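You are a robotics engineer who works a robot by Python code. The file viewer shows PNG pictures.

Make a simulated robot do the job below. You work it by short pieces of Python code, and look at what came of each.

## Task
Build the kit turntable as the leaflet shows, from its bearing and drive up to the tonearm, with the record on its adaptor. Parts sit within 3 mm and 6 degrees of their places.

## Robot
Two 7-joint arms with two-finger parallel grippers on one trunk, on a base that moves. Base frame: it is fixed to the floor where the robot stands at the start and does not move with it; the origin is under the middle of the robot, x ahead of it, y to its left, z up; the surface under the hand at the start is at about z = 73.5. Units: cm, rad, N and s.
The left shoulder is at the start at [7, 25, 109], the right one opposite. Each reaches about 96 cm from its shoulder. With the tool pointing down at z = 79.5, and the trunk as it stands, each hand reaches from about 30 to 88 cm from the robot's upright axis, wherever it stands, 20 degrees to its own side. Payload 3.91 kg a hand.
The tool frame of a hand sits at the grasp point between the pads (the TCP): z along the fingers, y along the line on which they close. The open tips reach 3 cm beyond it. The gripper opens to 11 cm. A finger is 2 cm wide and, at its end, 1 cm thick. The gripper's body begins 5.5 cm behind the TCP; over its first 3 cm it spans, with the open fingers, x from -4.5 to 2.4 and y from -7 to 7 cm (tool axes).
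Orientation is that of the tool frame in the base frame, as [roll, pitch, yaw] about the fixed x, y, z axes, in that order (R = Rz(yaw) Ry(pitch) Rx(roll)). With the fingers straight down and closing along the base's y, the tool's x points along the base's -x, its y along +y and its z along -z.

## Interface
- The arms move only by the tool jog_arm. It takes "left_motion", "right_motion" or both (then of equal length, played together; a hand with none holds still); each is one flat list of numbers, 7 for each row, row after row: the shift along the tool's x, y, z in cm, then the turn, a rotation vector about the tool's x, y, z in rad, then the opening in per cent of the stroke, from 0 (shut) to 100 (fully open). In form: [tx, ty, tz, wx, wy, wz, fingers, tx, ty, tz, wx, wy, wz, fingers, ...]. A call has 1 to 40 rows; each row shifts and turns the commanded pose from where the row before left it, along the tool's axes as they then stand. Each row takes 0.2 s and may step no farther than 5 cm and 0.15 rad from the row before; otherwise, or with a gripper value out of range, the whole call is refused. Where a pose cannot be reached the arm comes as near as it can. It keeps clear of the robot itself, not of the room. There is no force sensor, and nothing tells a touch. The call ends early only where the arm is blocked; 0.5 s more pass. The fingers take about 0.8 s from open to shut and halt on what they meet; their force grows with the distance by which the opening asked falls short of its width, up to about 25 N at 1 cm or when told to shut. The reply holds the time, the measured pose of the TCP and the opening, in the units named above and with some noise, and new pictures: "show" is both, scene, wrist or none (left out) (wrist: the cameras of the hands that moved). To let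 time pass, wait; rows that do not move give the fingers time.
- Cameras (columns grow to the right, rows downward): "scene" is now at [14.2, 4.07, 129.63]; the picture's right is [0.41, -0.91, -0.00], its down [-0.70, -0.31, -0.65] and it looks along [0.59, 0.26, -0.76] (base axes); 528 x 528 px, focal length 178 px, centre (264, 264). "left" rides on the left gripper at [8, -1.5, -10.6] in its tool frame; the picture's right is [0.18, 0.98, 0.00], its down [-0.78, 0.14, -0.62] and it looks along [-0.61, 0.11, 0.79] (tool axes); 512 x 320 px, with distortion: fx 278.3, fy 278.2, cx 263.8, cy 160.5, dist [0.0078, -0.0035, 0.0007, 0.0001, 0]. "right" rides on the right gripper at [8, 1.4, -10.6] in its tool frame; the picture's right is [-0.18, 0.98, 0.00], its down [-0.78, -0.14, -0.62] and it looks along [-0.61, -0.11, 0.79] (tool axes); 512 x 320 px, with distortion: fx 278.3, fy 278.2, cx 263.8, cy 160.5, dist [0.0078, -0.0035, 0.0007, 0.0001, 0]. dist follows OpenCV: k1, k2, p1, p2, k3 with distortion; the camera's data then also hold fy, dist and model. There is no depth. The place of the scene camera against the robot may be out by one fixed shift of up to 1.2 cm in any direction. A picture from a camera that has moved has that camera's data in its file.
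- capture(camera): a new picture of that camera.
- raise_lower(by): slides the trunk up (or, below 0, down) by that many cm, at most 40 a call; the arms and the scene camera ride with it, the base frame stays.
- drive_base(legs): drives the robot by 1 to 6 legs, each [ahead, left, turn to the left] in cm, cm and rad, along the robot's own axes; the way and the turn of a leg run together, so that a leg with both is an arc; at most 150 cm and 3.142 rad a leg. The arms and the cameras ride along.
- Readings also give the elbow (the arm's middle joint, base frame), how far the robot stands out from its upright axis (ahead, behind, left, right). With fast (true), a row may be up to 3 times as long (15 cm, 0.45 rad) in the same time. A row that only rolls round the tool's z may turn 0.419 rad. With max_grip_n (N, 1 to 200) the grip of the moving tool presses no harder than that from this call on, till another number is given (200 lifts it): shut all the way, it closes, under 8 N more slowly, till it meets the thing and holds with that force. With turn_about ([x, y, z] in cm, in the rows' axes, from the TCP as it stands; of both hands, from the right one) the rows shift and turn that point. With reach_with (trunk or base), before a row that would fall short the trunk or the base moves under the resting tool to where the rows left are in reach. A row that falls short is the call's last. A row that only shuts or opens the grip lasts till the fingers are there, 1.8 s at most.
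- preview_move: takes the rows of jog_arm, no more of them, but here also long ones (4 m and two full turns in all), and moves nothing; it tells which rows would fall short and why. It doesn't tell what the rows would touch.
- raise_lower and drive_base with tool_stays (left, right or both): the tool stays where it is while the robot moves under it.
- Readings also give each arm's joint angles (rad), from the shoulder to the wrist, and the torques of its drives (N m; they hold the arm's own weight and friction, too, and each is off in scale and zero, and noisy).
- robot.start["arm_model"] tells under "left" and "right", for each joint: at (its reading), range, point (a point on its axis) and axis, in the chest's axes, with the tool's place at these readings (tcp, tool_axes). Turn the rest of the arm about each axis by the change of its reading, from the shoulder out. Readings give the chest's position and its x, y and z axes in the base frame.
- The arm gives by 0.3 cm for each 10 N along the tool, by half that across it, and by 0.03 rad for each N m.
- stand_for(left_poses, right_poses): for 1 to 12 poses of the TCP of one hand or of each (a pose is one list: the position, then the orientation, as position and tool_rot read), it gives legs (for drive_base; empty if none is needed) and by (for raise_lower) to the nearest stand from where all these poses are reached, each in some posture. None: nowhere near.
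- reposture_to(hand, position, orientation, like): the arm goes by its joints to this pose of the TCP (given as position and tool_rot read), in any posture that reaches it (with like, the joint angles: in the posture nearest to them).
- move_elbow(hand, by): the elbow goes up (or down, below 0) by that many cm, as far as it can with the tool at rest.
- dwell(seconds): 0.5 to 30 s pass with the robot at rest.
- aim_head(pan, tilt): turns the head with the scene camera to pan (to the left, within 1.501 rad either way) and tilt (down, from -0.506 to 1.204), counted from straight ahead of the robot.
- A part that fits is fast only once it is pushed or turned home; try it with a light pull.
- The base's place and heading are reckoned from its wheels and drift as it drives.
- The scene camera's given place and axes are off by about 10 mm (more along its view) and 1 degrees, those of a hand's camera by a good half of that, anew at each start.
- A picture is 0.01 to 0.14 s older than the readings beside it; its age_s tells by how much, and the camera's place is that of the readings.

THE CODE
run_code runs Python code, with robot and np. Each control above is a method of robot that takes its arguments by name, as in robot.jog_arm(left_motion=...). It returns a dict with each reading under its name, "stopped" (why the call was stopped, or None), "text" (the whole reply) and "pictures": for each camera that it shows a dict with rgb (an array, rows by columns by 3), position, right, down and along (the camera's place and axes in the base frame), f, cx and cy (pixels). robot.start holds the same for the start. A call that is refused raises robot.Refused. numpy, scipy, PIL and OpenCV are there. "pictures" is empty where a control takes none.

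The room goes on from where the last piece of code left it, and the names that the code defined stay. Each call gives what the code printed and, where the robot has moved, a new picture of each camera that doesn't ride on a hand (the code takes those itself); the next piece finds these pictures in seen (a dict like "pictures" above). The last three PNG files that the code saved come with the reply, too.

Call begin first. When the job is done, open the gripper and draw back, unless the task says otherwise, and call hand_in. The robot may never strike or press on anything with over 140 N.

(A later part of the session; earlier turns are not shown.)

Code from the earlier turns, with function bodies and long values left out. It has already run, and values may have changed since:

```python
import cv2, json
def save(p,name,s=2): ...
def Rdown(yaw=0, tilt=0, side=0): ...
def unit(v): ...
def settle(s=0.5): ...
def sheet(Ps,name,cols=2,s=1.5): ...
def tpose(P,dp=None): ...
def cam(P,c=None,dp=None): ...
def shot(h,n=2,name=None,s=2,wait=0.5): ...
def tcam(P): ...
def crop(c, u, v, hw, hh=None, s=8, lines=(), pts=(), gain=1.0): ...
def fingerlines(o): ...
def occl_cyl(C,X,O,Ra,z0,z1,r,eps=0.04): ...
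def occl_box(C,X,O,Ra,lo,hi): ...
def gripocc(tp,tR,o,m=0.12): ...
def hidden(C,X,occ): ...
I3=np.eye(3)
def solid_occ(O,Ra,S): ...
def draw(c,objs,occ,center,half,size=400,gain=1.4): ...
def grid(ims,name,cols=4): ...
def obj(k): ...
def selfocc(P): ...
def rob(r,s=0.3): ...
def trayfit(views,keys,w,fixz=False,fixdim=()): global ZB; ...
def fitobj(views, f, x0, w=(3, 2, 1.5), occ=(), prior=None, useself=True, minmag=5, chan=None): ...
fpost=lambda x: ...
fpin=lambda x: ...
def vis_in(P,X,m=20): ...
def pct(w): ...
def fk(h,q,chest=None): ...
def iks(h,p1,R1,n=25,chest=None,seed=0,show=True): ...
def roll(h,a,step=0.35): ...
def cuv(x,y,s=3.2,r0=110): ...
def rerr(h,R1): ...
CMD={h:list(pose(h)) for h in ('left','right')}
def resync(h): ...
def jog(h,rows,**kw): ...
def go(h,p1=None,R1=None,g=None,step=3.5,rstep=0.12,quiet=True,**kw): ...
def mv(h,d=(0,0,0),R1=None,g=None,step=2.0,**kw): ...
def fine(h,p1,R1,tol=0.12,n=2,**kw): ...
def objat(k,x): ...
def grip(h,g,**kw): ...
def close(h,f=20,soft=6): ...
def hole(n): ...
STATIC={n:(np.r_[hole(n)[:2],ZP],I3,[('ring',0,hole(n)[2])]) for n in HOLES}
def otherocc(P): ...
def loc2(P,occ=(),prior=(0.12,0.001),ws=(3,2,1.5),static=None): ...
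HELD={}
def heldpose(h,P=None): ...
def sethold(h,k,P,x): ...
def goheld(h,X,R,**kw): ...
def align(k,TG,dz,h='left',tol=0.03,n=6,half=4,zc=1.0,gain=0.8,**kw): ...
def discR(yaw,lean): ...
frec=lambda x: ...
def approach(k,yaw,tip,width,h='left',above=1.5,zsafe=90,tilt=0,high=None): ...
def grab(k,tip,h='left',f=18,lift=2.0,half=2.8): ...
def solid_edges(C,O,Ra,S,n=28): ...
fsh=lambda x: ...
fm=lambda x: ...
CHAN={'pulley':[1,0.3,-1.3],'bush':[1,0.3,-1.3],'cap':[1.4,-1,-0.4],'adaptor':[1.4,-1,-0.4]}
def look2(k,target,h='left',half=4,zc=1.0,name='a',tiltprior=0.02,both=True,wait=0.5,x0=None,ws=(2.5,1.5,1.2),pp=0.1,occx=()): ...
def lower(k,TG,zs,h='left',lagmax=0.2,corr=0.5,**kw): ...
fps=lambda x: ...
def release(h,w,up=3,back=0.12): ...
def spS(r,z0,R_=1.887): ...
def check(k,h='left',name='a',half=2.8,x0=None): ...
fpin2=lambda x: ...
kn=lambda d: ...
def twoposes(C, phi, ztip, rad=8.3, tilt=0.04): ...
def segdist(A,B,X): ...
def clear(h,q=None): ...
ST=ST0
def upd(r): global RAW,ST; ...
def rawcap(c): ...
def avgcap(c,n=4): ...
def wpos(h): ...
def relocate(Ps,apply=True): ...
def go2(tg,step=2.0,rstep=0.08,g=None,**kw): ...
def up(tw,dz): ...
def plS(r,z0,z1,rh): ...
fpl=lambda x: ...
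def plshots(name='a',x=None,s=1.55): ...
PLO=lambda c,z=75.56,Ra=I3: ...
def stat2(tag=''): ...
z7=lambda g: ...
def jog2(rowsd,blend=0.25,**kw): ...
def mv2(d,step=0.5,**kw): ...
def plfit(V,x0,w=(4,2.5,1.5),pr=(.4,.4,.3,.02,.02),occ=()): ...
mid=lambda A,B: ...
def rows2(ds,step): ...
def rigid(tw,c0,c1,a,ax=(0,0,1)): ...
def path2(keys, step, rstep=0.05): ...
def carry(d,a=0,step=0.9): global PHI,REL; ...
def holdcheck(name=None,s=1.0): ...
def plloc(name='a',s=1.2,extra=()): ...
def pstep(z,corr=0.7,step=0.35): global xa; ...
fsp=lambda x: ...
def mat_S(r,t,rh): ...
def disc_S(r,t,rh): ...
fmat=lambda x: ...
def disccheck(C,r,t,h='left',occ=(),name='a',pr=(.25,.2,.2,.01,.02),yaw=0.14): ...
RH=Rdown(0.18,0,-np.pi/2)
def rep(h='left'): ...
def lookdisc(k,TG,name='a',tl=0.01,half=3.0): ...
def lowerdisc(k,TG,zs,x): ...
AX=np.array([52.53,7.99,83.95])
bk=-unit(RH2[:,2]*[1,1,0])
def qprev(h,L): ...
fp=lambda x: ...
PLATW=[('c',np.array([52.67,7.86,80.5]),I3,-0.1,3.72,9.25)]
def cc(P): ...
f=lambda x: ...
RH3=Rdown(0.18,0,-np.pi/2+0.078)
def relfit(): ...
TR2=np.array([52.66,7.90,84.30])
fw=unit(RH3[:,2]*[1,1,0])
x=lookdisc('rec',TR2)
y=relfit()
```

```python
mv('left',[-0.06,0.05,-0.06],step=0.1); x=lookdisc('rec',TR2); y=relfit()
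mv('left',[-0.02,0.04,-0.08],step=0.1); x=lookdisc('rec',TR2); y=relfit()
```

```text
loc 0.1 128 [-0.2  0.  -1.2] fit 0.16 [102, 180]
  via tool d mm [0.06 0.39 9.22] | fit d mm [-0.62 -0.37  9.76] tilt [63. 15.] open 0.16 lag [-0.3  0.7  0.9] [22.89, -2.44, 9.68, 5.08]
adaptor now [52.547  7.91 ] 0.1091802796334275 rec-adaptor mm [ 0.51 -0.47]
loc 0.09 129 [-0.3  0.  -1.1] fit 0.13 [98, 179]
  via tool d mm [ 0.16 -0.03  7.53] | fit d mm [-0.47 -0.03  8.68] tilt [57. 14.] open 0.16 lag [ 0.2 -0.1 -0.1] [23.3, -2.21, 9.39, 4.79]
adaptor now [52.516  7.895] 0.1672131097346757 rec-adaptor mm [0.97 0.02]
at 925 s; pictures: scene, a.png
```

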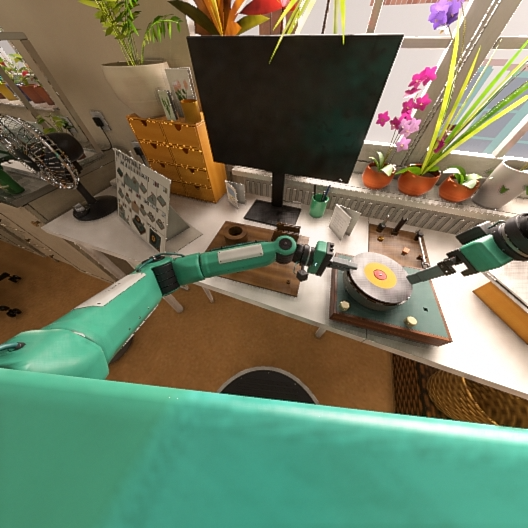

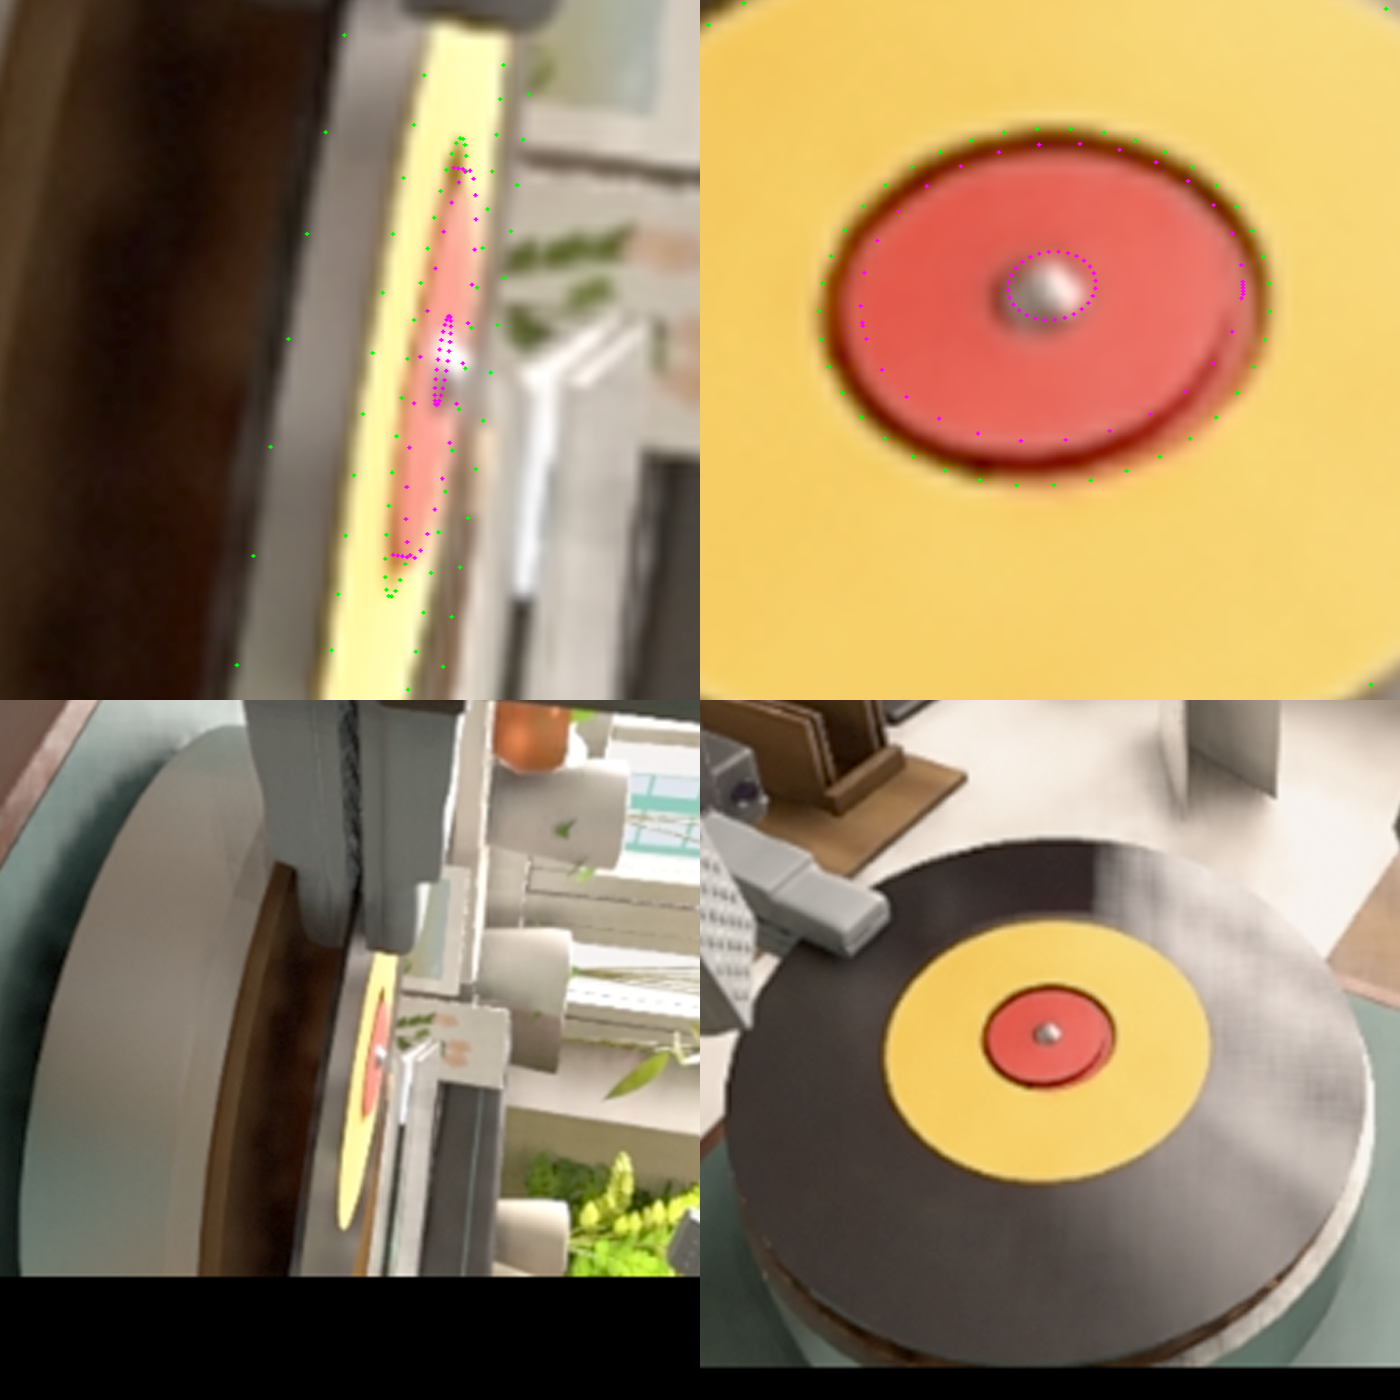

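```python
mv('left',[-0.09,0.12,0],step=0.08); x=lookdisc('rec',TR2); y=relfit()
if x[3]<0.067:
    mv('left',[-0.06,0.10,0],step=0.08); x=lookdisc('rec',TR2); y=relfit()
```

```text
loc 0.09 130 [-0.3  0.  -1.1] fit 0.15 [98, 182]
  via tool d mm [-2.03  1.93  8.68] | fit d mm [-2.21  1.18  9.47] tilt [58. 15.] open 0.16 lag [-1.1  0.7  1. ] [23.14, -2.8, 9.38, 5.44]
adaptor now [52.414  8.031] 0.1886971943672945 rec-adaptor mm [ 0.24 -0.13]
loc 0.1 129 [-0.3  0.1 -1.1] fit 0.19 [97, 184]
  via tool d mm [-0.92  2.69  8.68] | fit d mm [-2.34  1.8  10.04] tilt [48. 20.] open 0.16 lag [0.6 0.4 0.8] [23.69, -2.15, 9.39, 4.94]
adaptor now [52.466  8.06 ] 0.31912426813237854 rec-adaptor mm [-0.4  0.2]
at 927 s; pictures: scene, a.png
```

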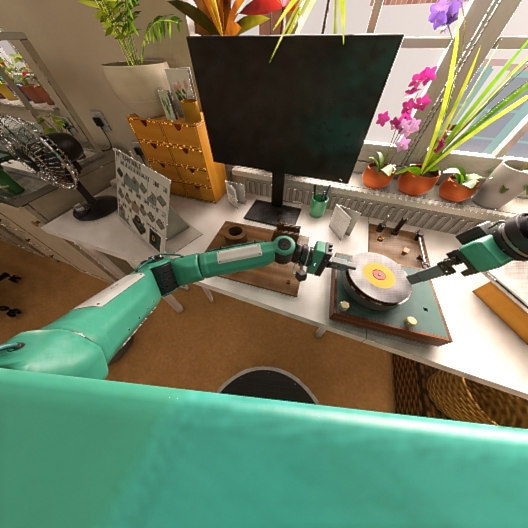

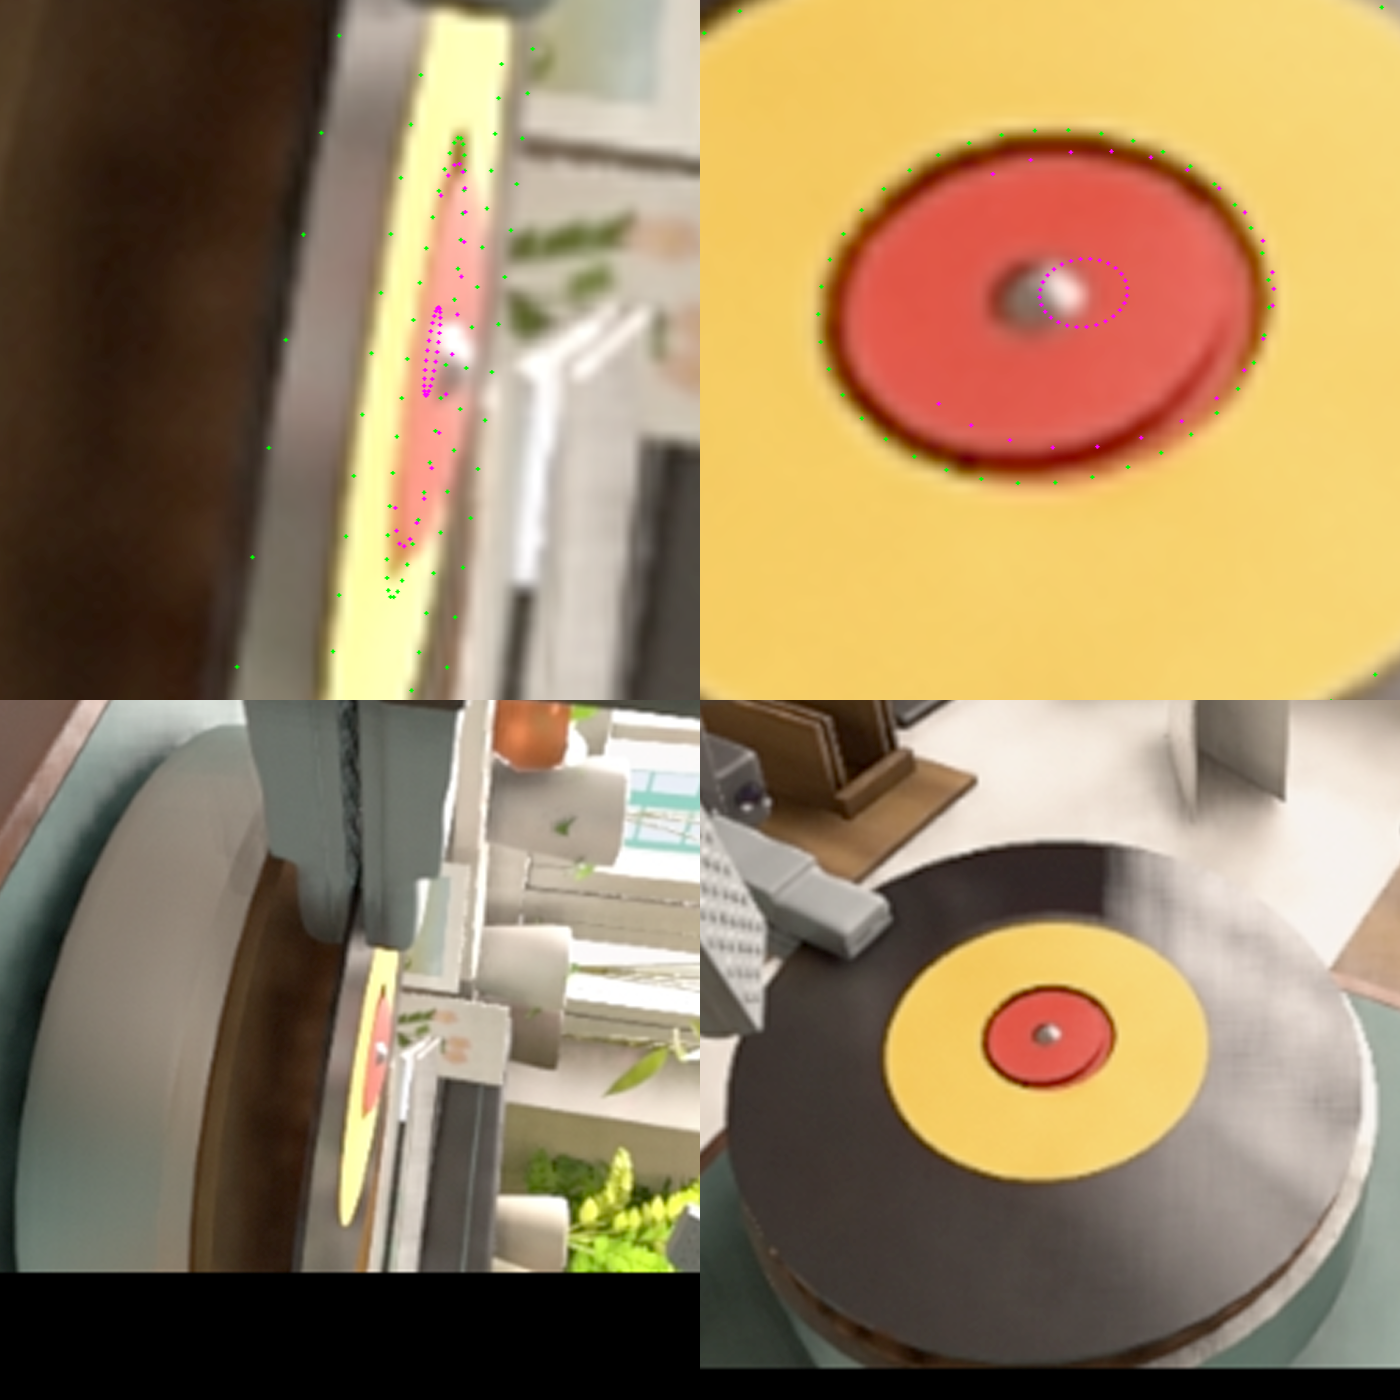

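```python
def tiltrec(a,dz=0,dxy=(0,0)):
    p,R=CMD['left']; c=p+R@HELD['left'][1]; R1=Rdown(0.18,0,-np.pi/2+a)
    go('left',c+np.r_[dxy,dz]-R1@HELD['left'][1],R1,step=0.12,rstep=0.012,blend=0)
tiltrec(0.098,0.2); x=lookdisc('rec',TR2); y=relfit()
```

```text
loc 0.09 131 [-0.3  0.  -1.1] fit 0.14 [92, 172]
  via tool d mm [-1.28  1.39  8.49] | fit d mm [-1.82  1.56  8.57] tilt [98. 15.] open 0.16 lag [ 0.2 -1.  -0.5] [23.67, -2.03, 9.99, 5.5]
adaptor now [52.523  8.06 ] 0.2730511067801279 rec-adaptor mm [-0.45 -0.04]
at 929 s; pictures: scene, a.png
```

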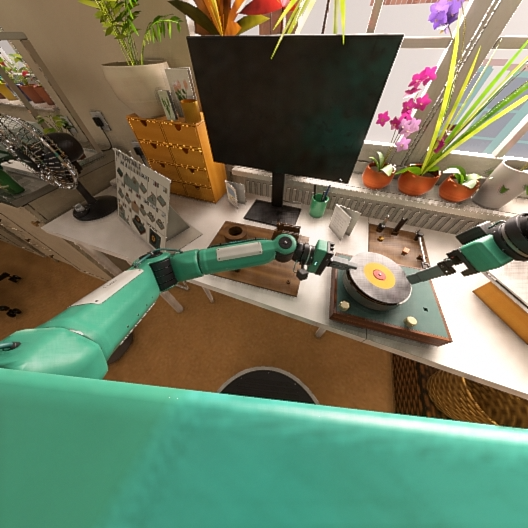

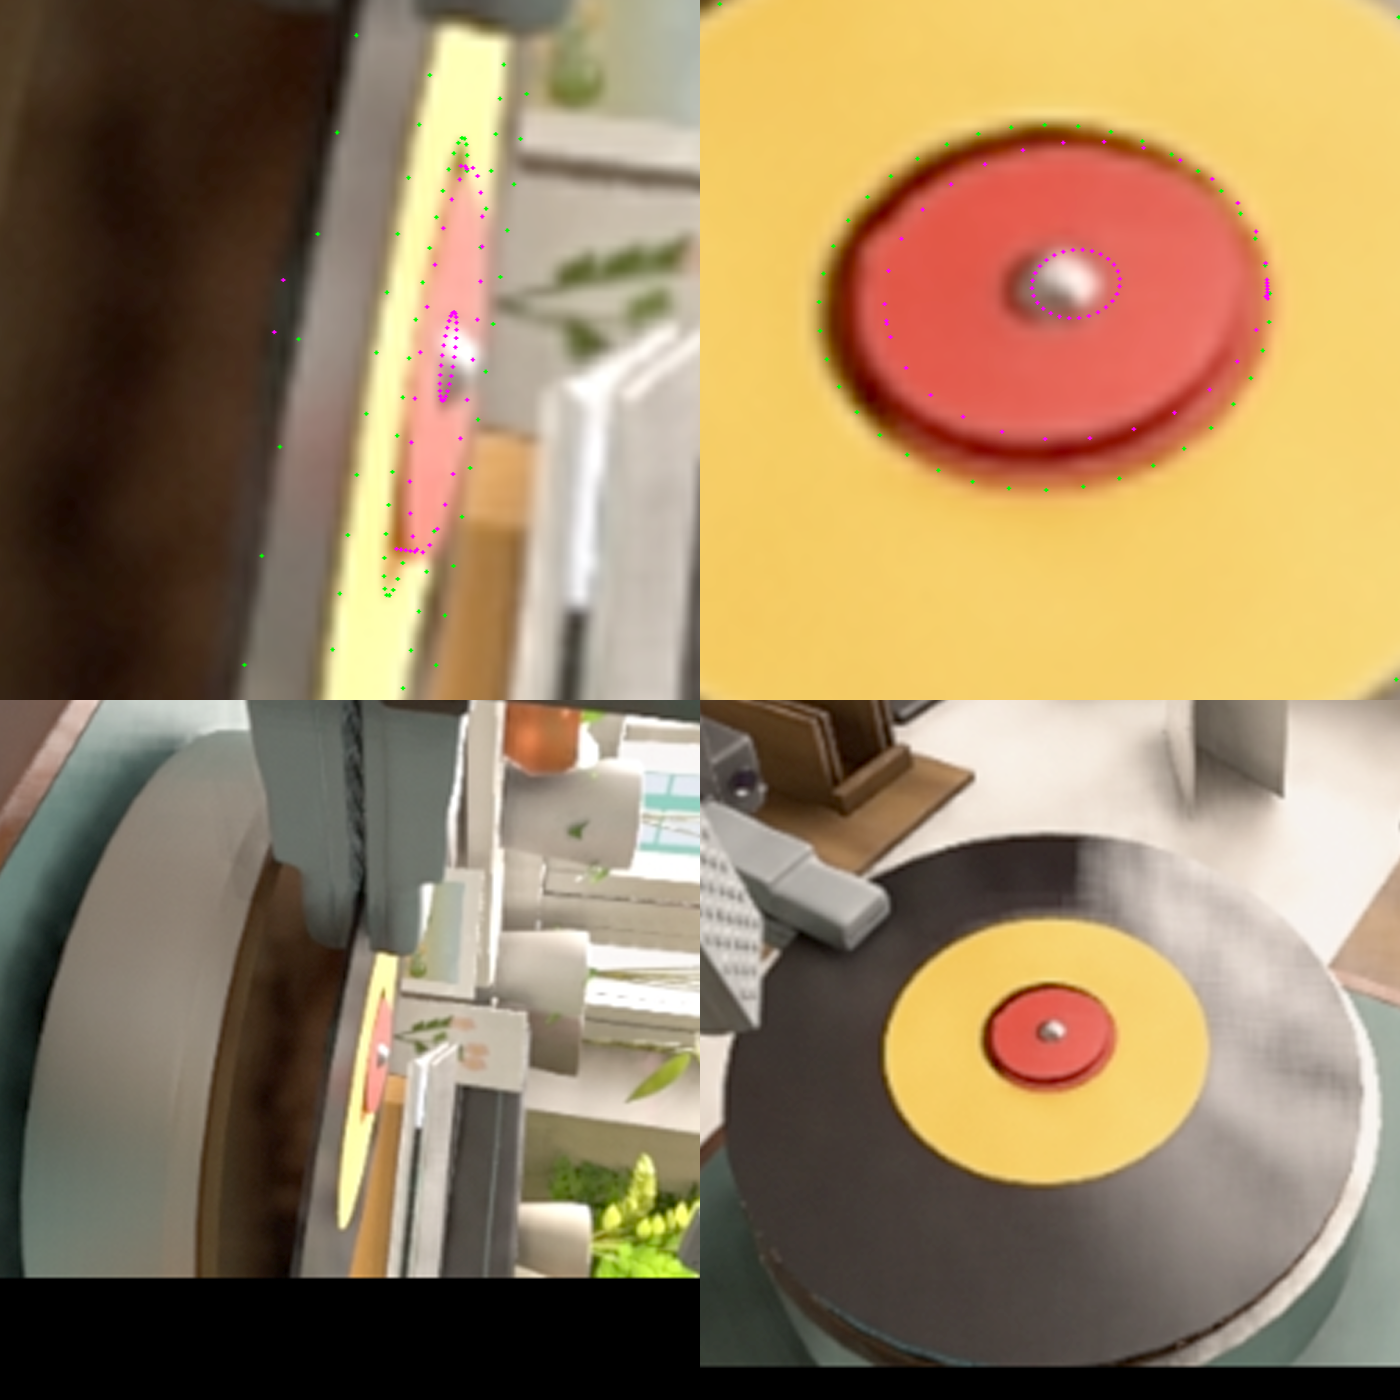

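```python
tiltrec(0.088,-0.08); x=lookdisc('rec',TR2); y=relfit()
if x[3]>0.078:
    tiltrec(0.074,-0.10); x=lookdisc('rec',TR2); y=relfit()
```

```text
loc 0.07 131 [-0.3  0.  -1.1] fit 0.16 [89, 169]
  via tool d mm [-1.56  3.54  8.53] | fit d mm [-2.54  2.06  8.48] tilt [85. 21.] open 0.16 lag [-0.   1.2  0.3] [23.21, -1.78, 9.71, 5.7]
adaptor now [52.483  8.037] 0.2893136291136771 rec-adaptor mm [-0.77  0.69]
loc 0.09 131 [-0.3  0.  -1.1] fit 0.15 [93, 159]
  via tool d mm [-1.85  2.12  6.13] | fit d mm [-2.45  2.2   6.62] tilt [70. 12.] open 0.16 lag [-0.4 -0.2 -1.1] [23.75, -2.0, 9.26, 5.11]
adaptor now [52.499  8.015] 0.27460920591676097 rec-adaptor mm [-0.85  1.06]
at 931 s; pictures: scene, a.png
```

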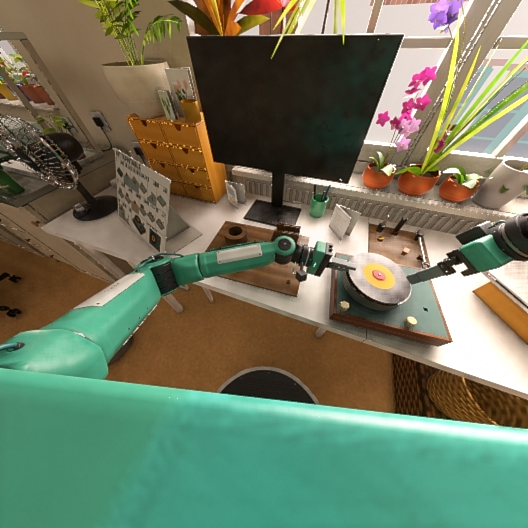

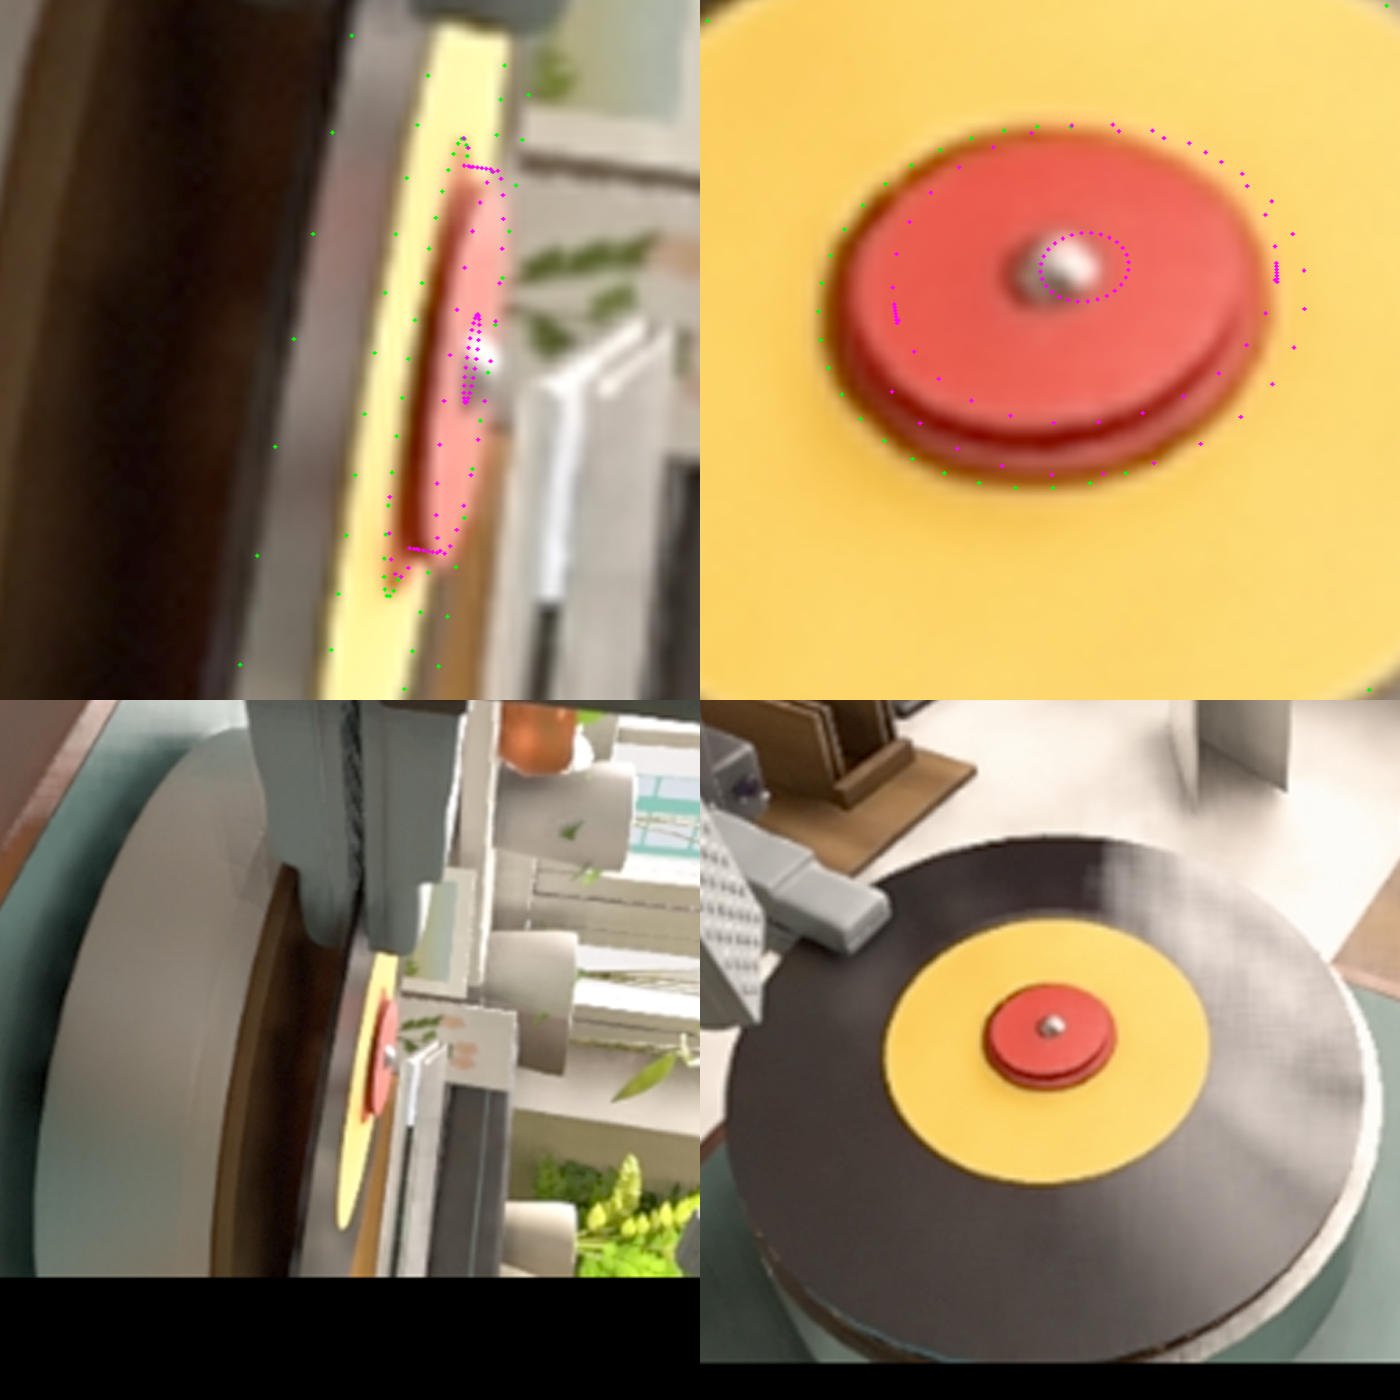

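```python
mv('left',[0.06,-0.06,0.0],step=0.08)
mv('left',[0,0,0.27],g=pct(0.8),max_grip_n=10); settle(0.8)
A1=shot('left',1); B1=shot('right',1,wait=0); print(A1['open'])
mv('left',bk*0.9,step=0.25); mv('left',bk*0.5+[0,0,-0.08],step=0.25)
A2=shot('left',1); B2=shot('right',1,wait=0)
sheet([A1,B1,A2,B2],'a',cols=2,s=1.6)
```

```text
0.74
at 936 s; pictures: scene, a.png
```

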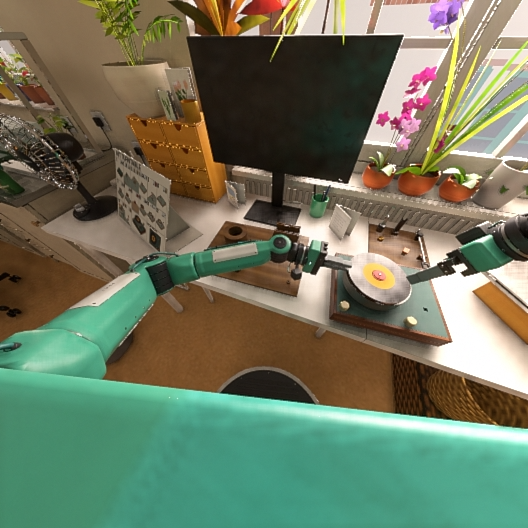

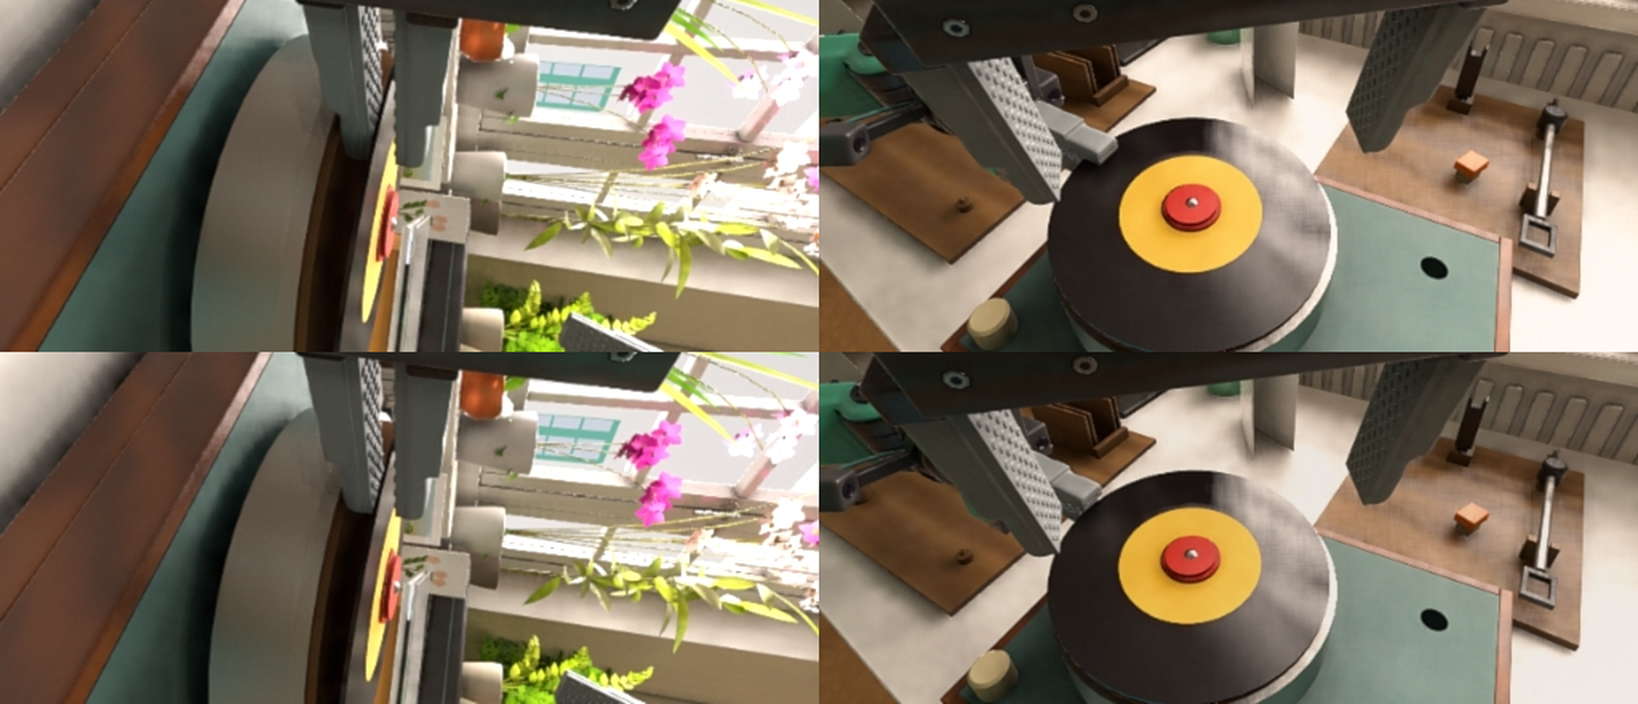

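```python
mv('left',bk*1.0,step=0.15); mv('left',bk*2.0+[0,0,0.6],step=0.7)
A=shot('left',2); B=shot('right',2,wait=0)
loc2(B,PLATW+[('c',AX,I3,-0.3,1.0,9)]); print(B['res'],B['n'],B['dp'][:3]*10)
xa=fitobj([A,B],lambda x:objat('adaptor',x),np.r_[52.55,7.98,84.3,0,0],w=(3,2,1.5),occ=[('c',np.r_[AX[:2],84.3],I3,-1,0.2,8.7)],prior=[.3,.3,.05,.02,.02],chan=CHAN['adaptor']); print('adaptor',xa,fitobj.info)
x=fitobj([A,B],lambda x:objat('rec',x),np.r_[xa[:2],84.3,0,0],w=(3,2,1.5),occ=solid_occ(*objat('adaptor',xa)),prior=[.3,.3,.1,.02,.02]); print('rec',x,fitobj.info)
ims=[draw(cam(Q),[objat('rec',x)],selfocc(Q),x[:3],10,700) for Q in (A,B)]+[draw(cam(Q),[objat('rec',x),objat('adaptor',xa)],selfocc(Q),x[:3],3,700) for Q in (A,B)]
grid(ims,'a',2)
```

```text
0.09258115028664593 131 [-0.337 -0.003 -1.045]
adaptor [52.649  7.819 84.434 -0.013  0.015] {'med': 0.27256295859942, 'n': [79, 98], 'sd': array([0.01 , 0.011, 0.008, 0.007, 0.006])}
rec [52.657  7.875 84.405  0.014  0.021] {'med': 0.18801724686806698, 'n': [115, 172], 'sd': array([0.006, 0.006, 0.005, 0.001, 0.001])}
at 940 s; pictures: scene, a.png
```

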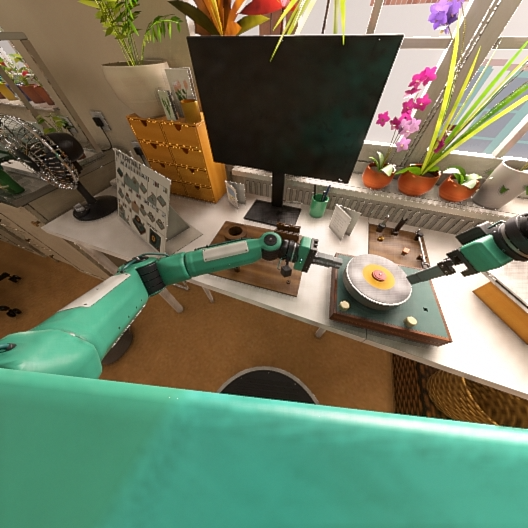

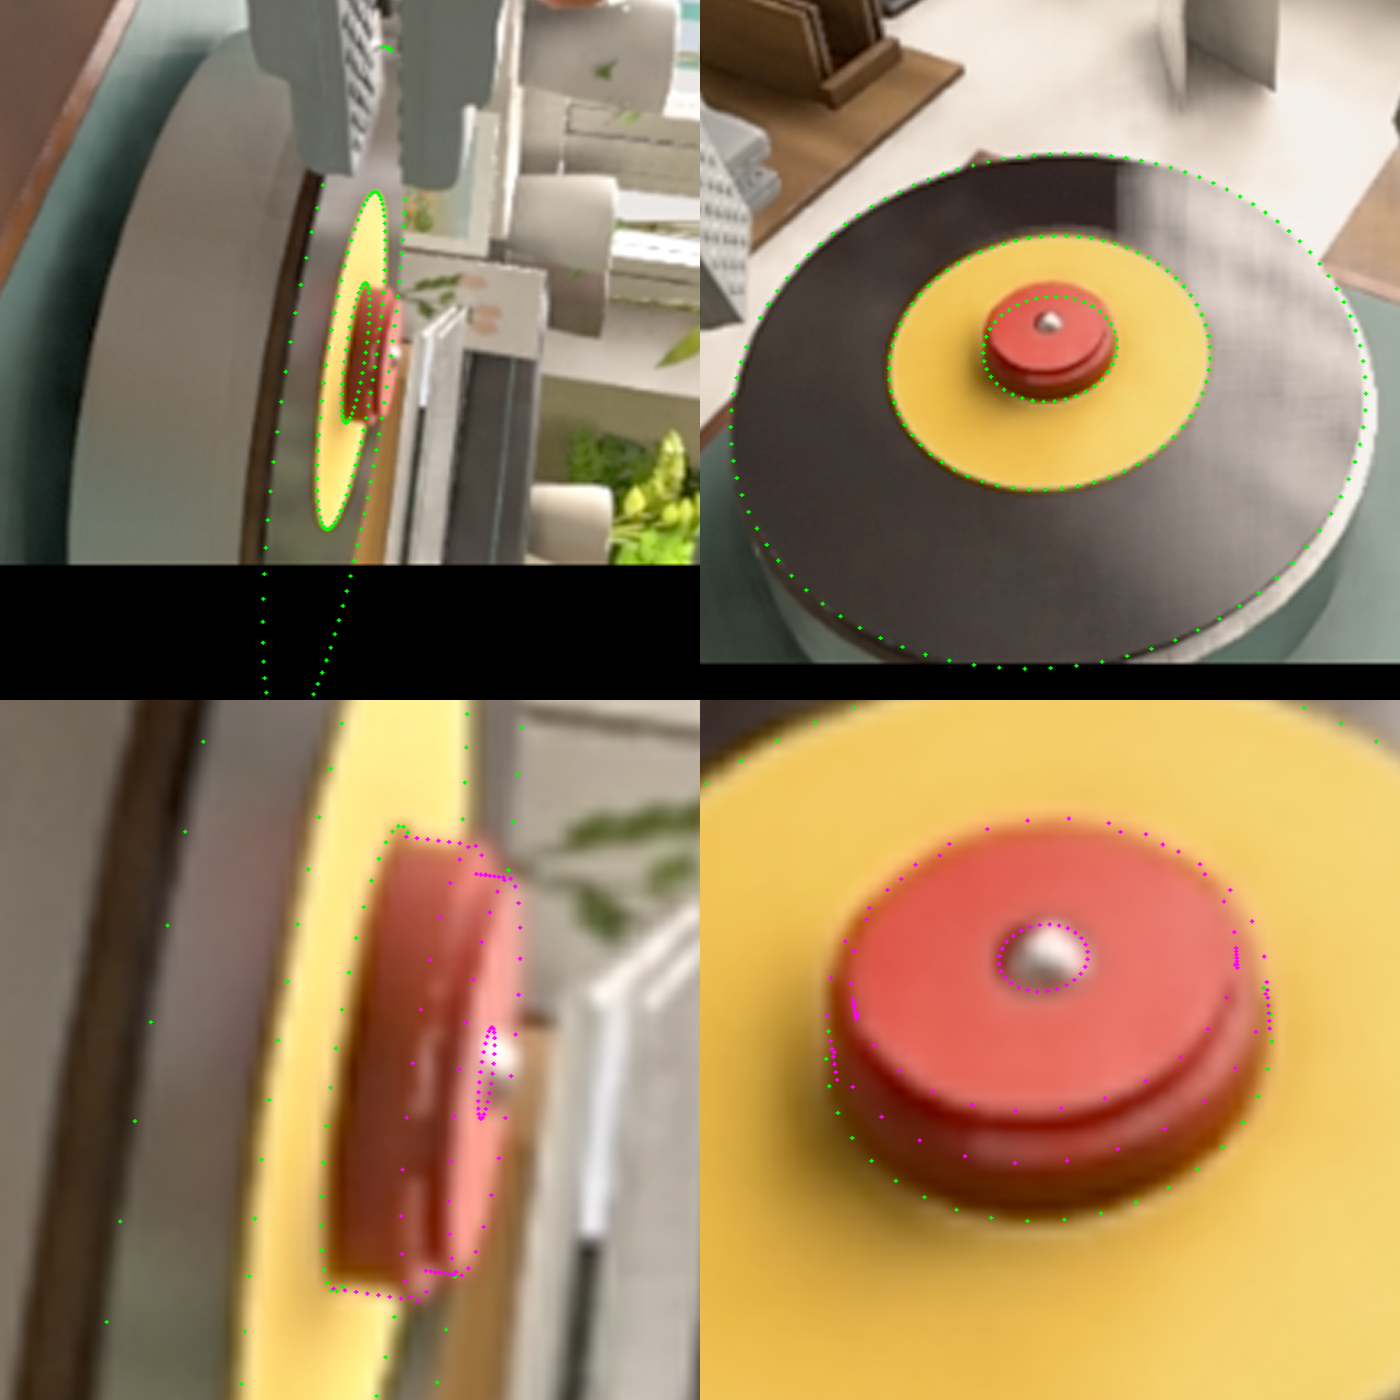

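```python
RECX=x.copy(); ADX2=xa.copy()
go('left',[48,32,92],RH,max_grip_n=25); go('left',[47,36,96],RH); go('left',[44,38,98],Rdown(0,0.2),g=pct(4)); rep('left')
print({k:v for k,v in ST.items() if k not in('pictures','text') and 'left_' not in k and 'right_' not in k})
r=robot.aim_head(pan=-0.45,tilt=1.1); upd(r); S1=rawcap('scene'); save(S1['rgb'],'a.png',2.2)
print(S1['position'],S1['along'])
```

```text
[44.2 38.  98.1] elbow [ 24.  71. 122.] [1.948, 0.407, -1.751, 1.991, 1.681, -1.335, 1.213] leaflet [33.7 35.2] open 4.02
{'stopped': None, 't': 945.2, "left joints allow a turn about the tool's z of": [4.189, -1.745], 'trunk travel left (down, up)': [-52.1, 41.9], 'robot x, y, heading': [-2.07, 20.36, 0.358], 'stands out': [53.0, 29.0, 45.7, 72.3], 'chest position': array([ -1.59 ,  19.949, 108.68 ]), 'chest axes': array([[ 0.938,  0.348, -0.003],
       [-0.348,  0.938,  0.001],
       [ 0.003, -0.   ,  1.   ]]), 'head pan, tilt': [0.099, 0.902], 'bad': False}
[ 10.705  20.982 127.31 ] [ 0.449 -0.043 -0.892]
at 947 s; pictures: scene, a.png
```

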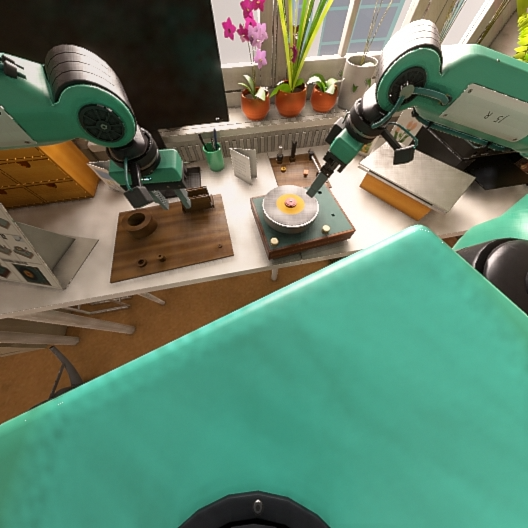

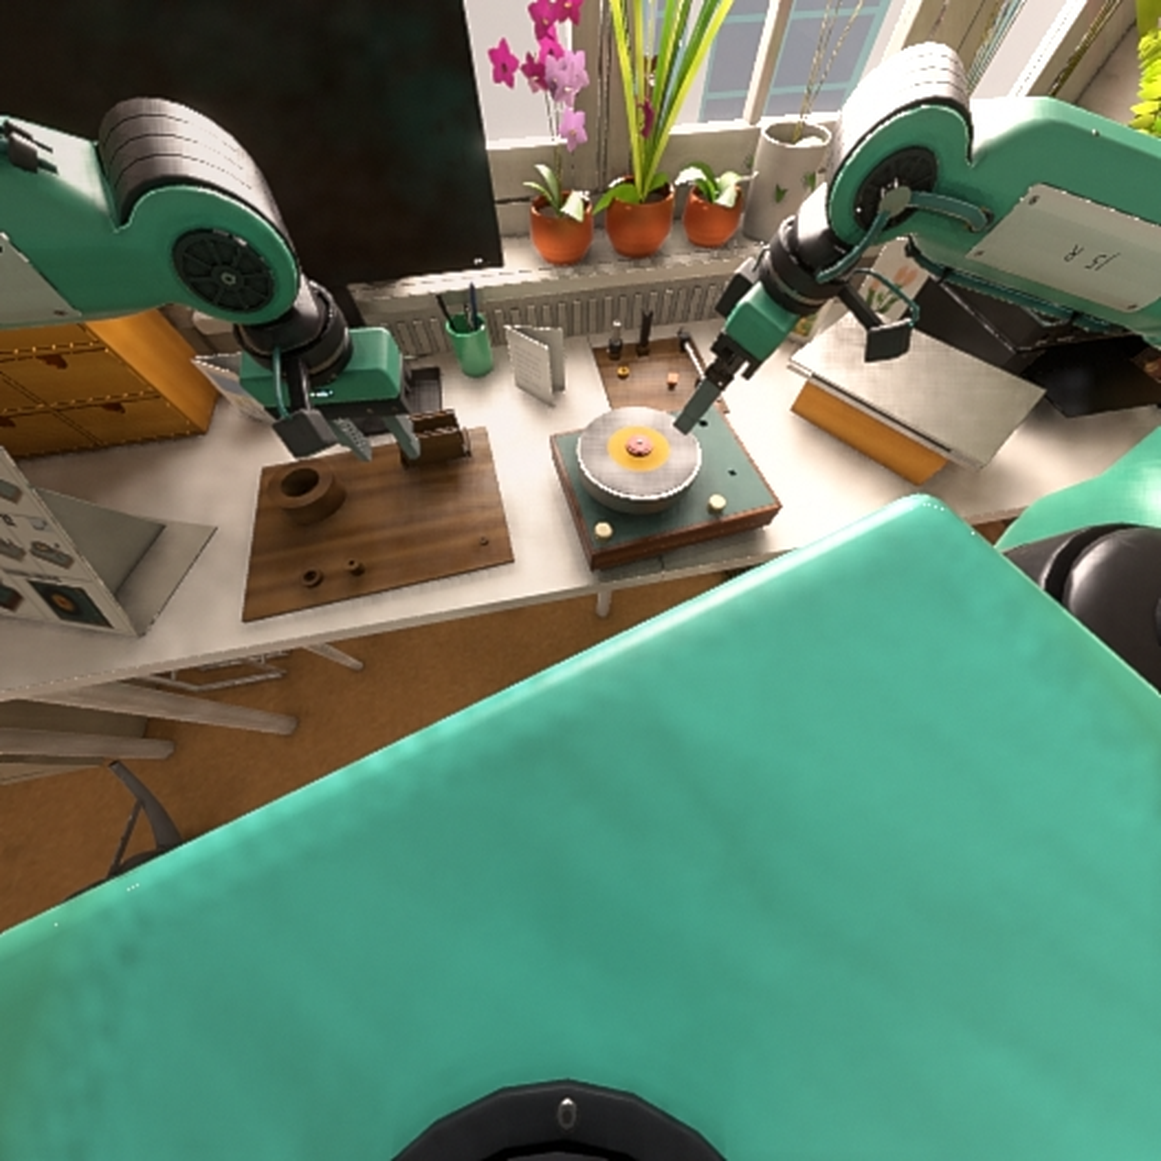

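```python
r=robot.aim_head(pan=0.0,tilt=0.85); upd(r); S1=rawcap('scene')
def bp(S,u,v,z=0):
    d=S['along']+S['right']*(u-S['cx'])/S['f']+S['down']*(v-S['cy'])/S['f']; return S['position']+d*(z-S['position'][2])/d[2]
im=cv2.resize(S1['rgb'],None,fx=3,fy=3,interpolation=cv2.INTER_CUBIC); im=(255*(im/255.)**0.7).astype(np.uint8)
for X in range(0,81,10):
    for Y in range(-60,41,10):
        q=np.array([X,Y,0.])-S1['position']; z=q@S1['along']; u=S1['cx']+S1['f']*(q@S1['right'])/z; v=S1['cy']+S1['f']*(q@S1['down'])/z
        cv2.circle(im,(int(u*3),int(v*3)),3,(0,255,255),-1)
        if X%20==0 and Y%20==0: cv2.putText(im,f'{X},{Y}',(int(u*3)+3,int(v*3)),0,0.45,(255,255,255),1)
save(np.ascontiguousarray(im[700:1400,500:1584]),'a.png',1.4)
```

```text
at 948 s; pictures: scene, a.png
```

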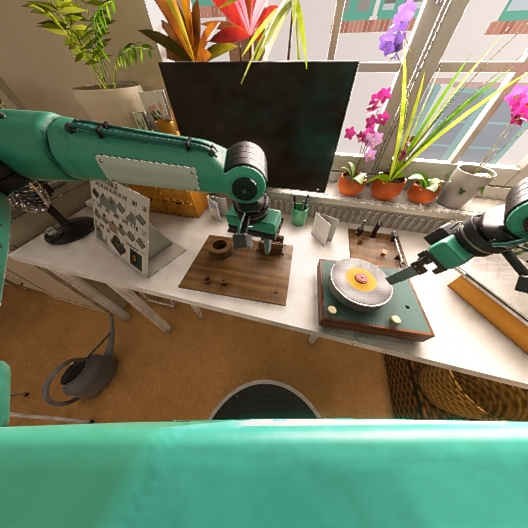

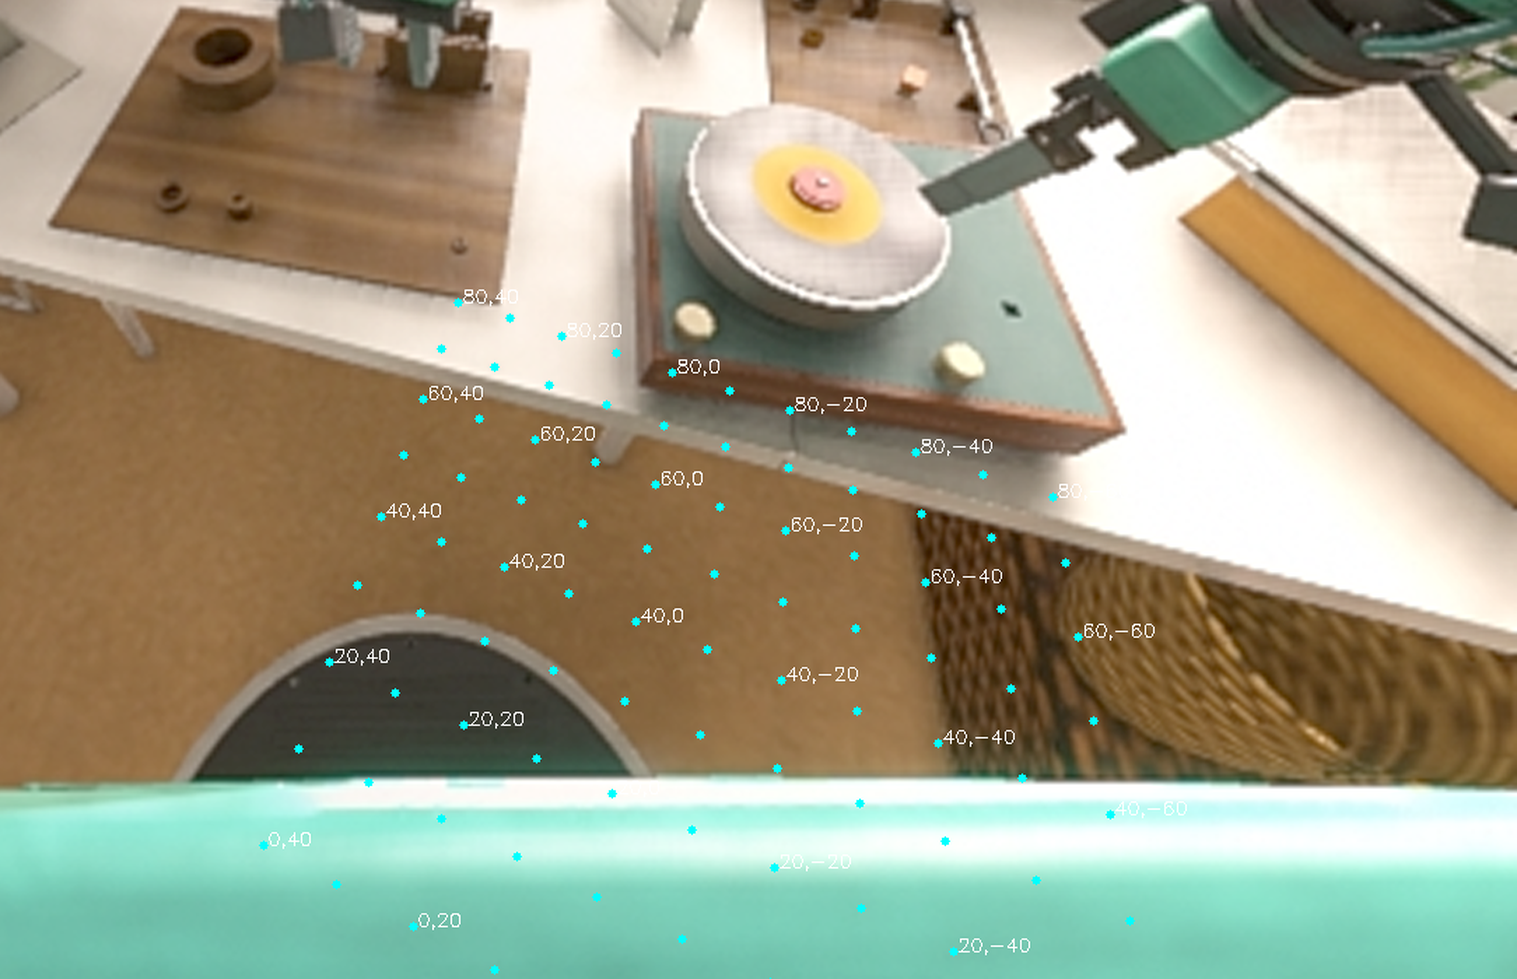

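```python
bx,by,bh=ST['robot x, y, heading']
r=robot.drive_base(legs=[[0,0,-bh],[11-bx,8-by,0]]); upd(r); print(r['stopped'],ST['robot x, y, heading'],ST['stands out'])
for h in ('left','right'): resync(h); rep(h)
r=robot.aim_head(pan=-0.15,tilt=0.85); upd(r)
```

```text
None [10.42, 7.83, 0.005] [53.0, 29.0, 45.8, 72.2]
[60.2  8.6 98.1] elbow [ 53.  46. 122.] [1.946, 0.405, -1.751, 1.99, 1.681, -1.335, 1.213] leaflet [38.9 38.9] open 4.02
[ 51.3 -27.1  98.5] elbow [ 22. -57. 110.] [1.806, 1.508, -1.52, 2.398, -1.473, 1.47, -2.733] leaflet [109.5 101.4] open 10.96
at 952 s; pictures: scene
```

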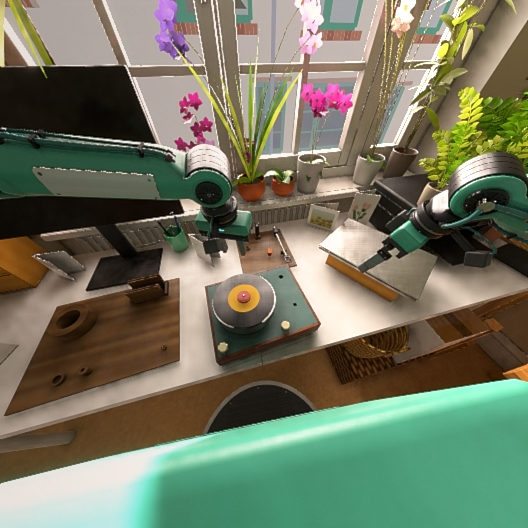

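```python
STATIC['stack']=(np.array([52.67,7.87,80.5]),I3,[('occ',-0.1,4.15,9.25),('occ',4,5.3,2.0)])
def safe(h,L,g=None,**kw):
    t=qprev(h,L)
    if not t.startswith('every'): raise RuntimeError(t)
    for p,R in L: go(h,p,R,g=g,**kw)
safe('left',[([56,24,99],Rdown(-0.7,0.25))],g=100)
L1=shot('left',2)
safe('right',[([56,-14,97],Rdown(0.3,0.2))]); R1=shot('right',2)
safe('right',[([60,-7,94],Rdown(0.0,0.0))]); R2=shot('right',2)
safe('right',[([54,-6,93],Rdown(0.5,0.1))]); R3=shot('right',2)
sheet([L1,R1,R2,R3],'a',cols=2,s=1.6)
relocate([L1,R1,R2,R3],apply=False)
```

```text
dp [-0.1  4.7 -0.8 -1.9  0.8  4.6] 0.03 85
  dp [ 2.3  4.1  1.2 -1.2 -0.8  3.5] 0.06 81
  dp [ 1.4  3.5 -0.8  0.7 -3.   5.1] 0.05 91
  dp [ 0.7  3.5 -0.5 -1.5  0.1  4.1] 0.05 96
yaw mrad 4.4 shift at hands [ 1.1  4.  -0.2]
at 961 s; pictures: scene, a.png
```

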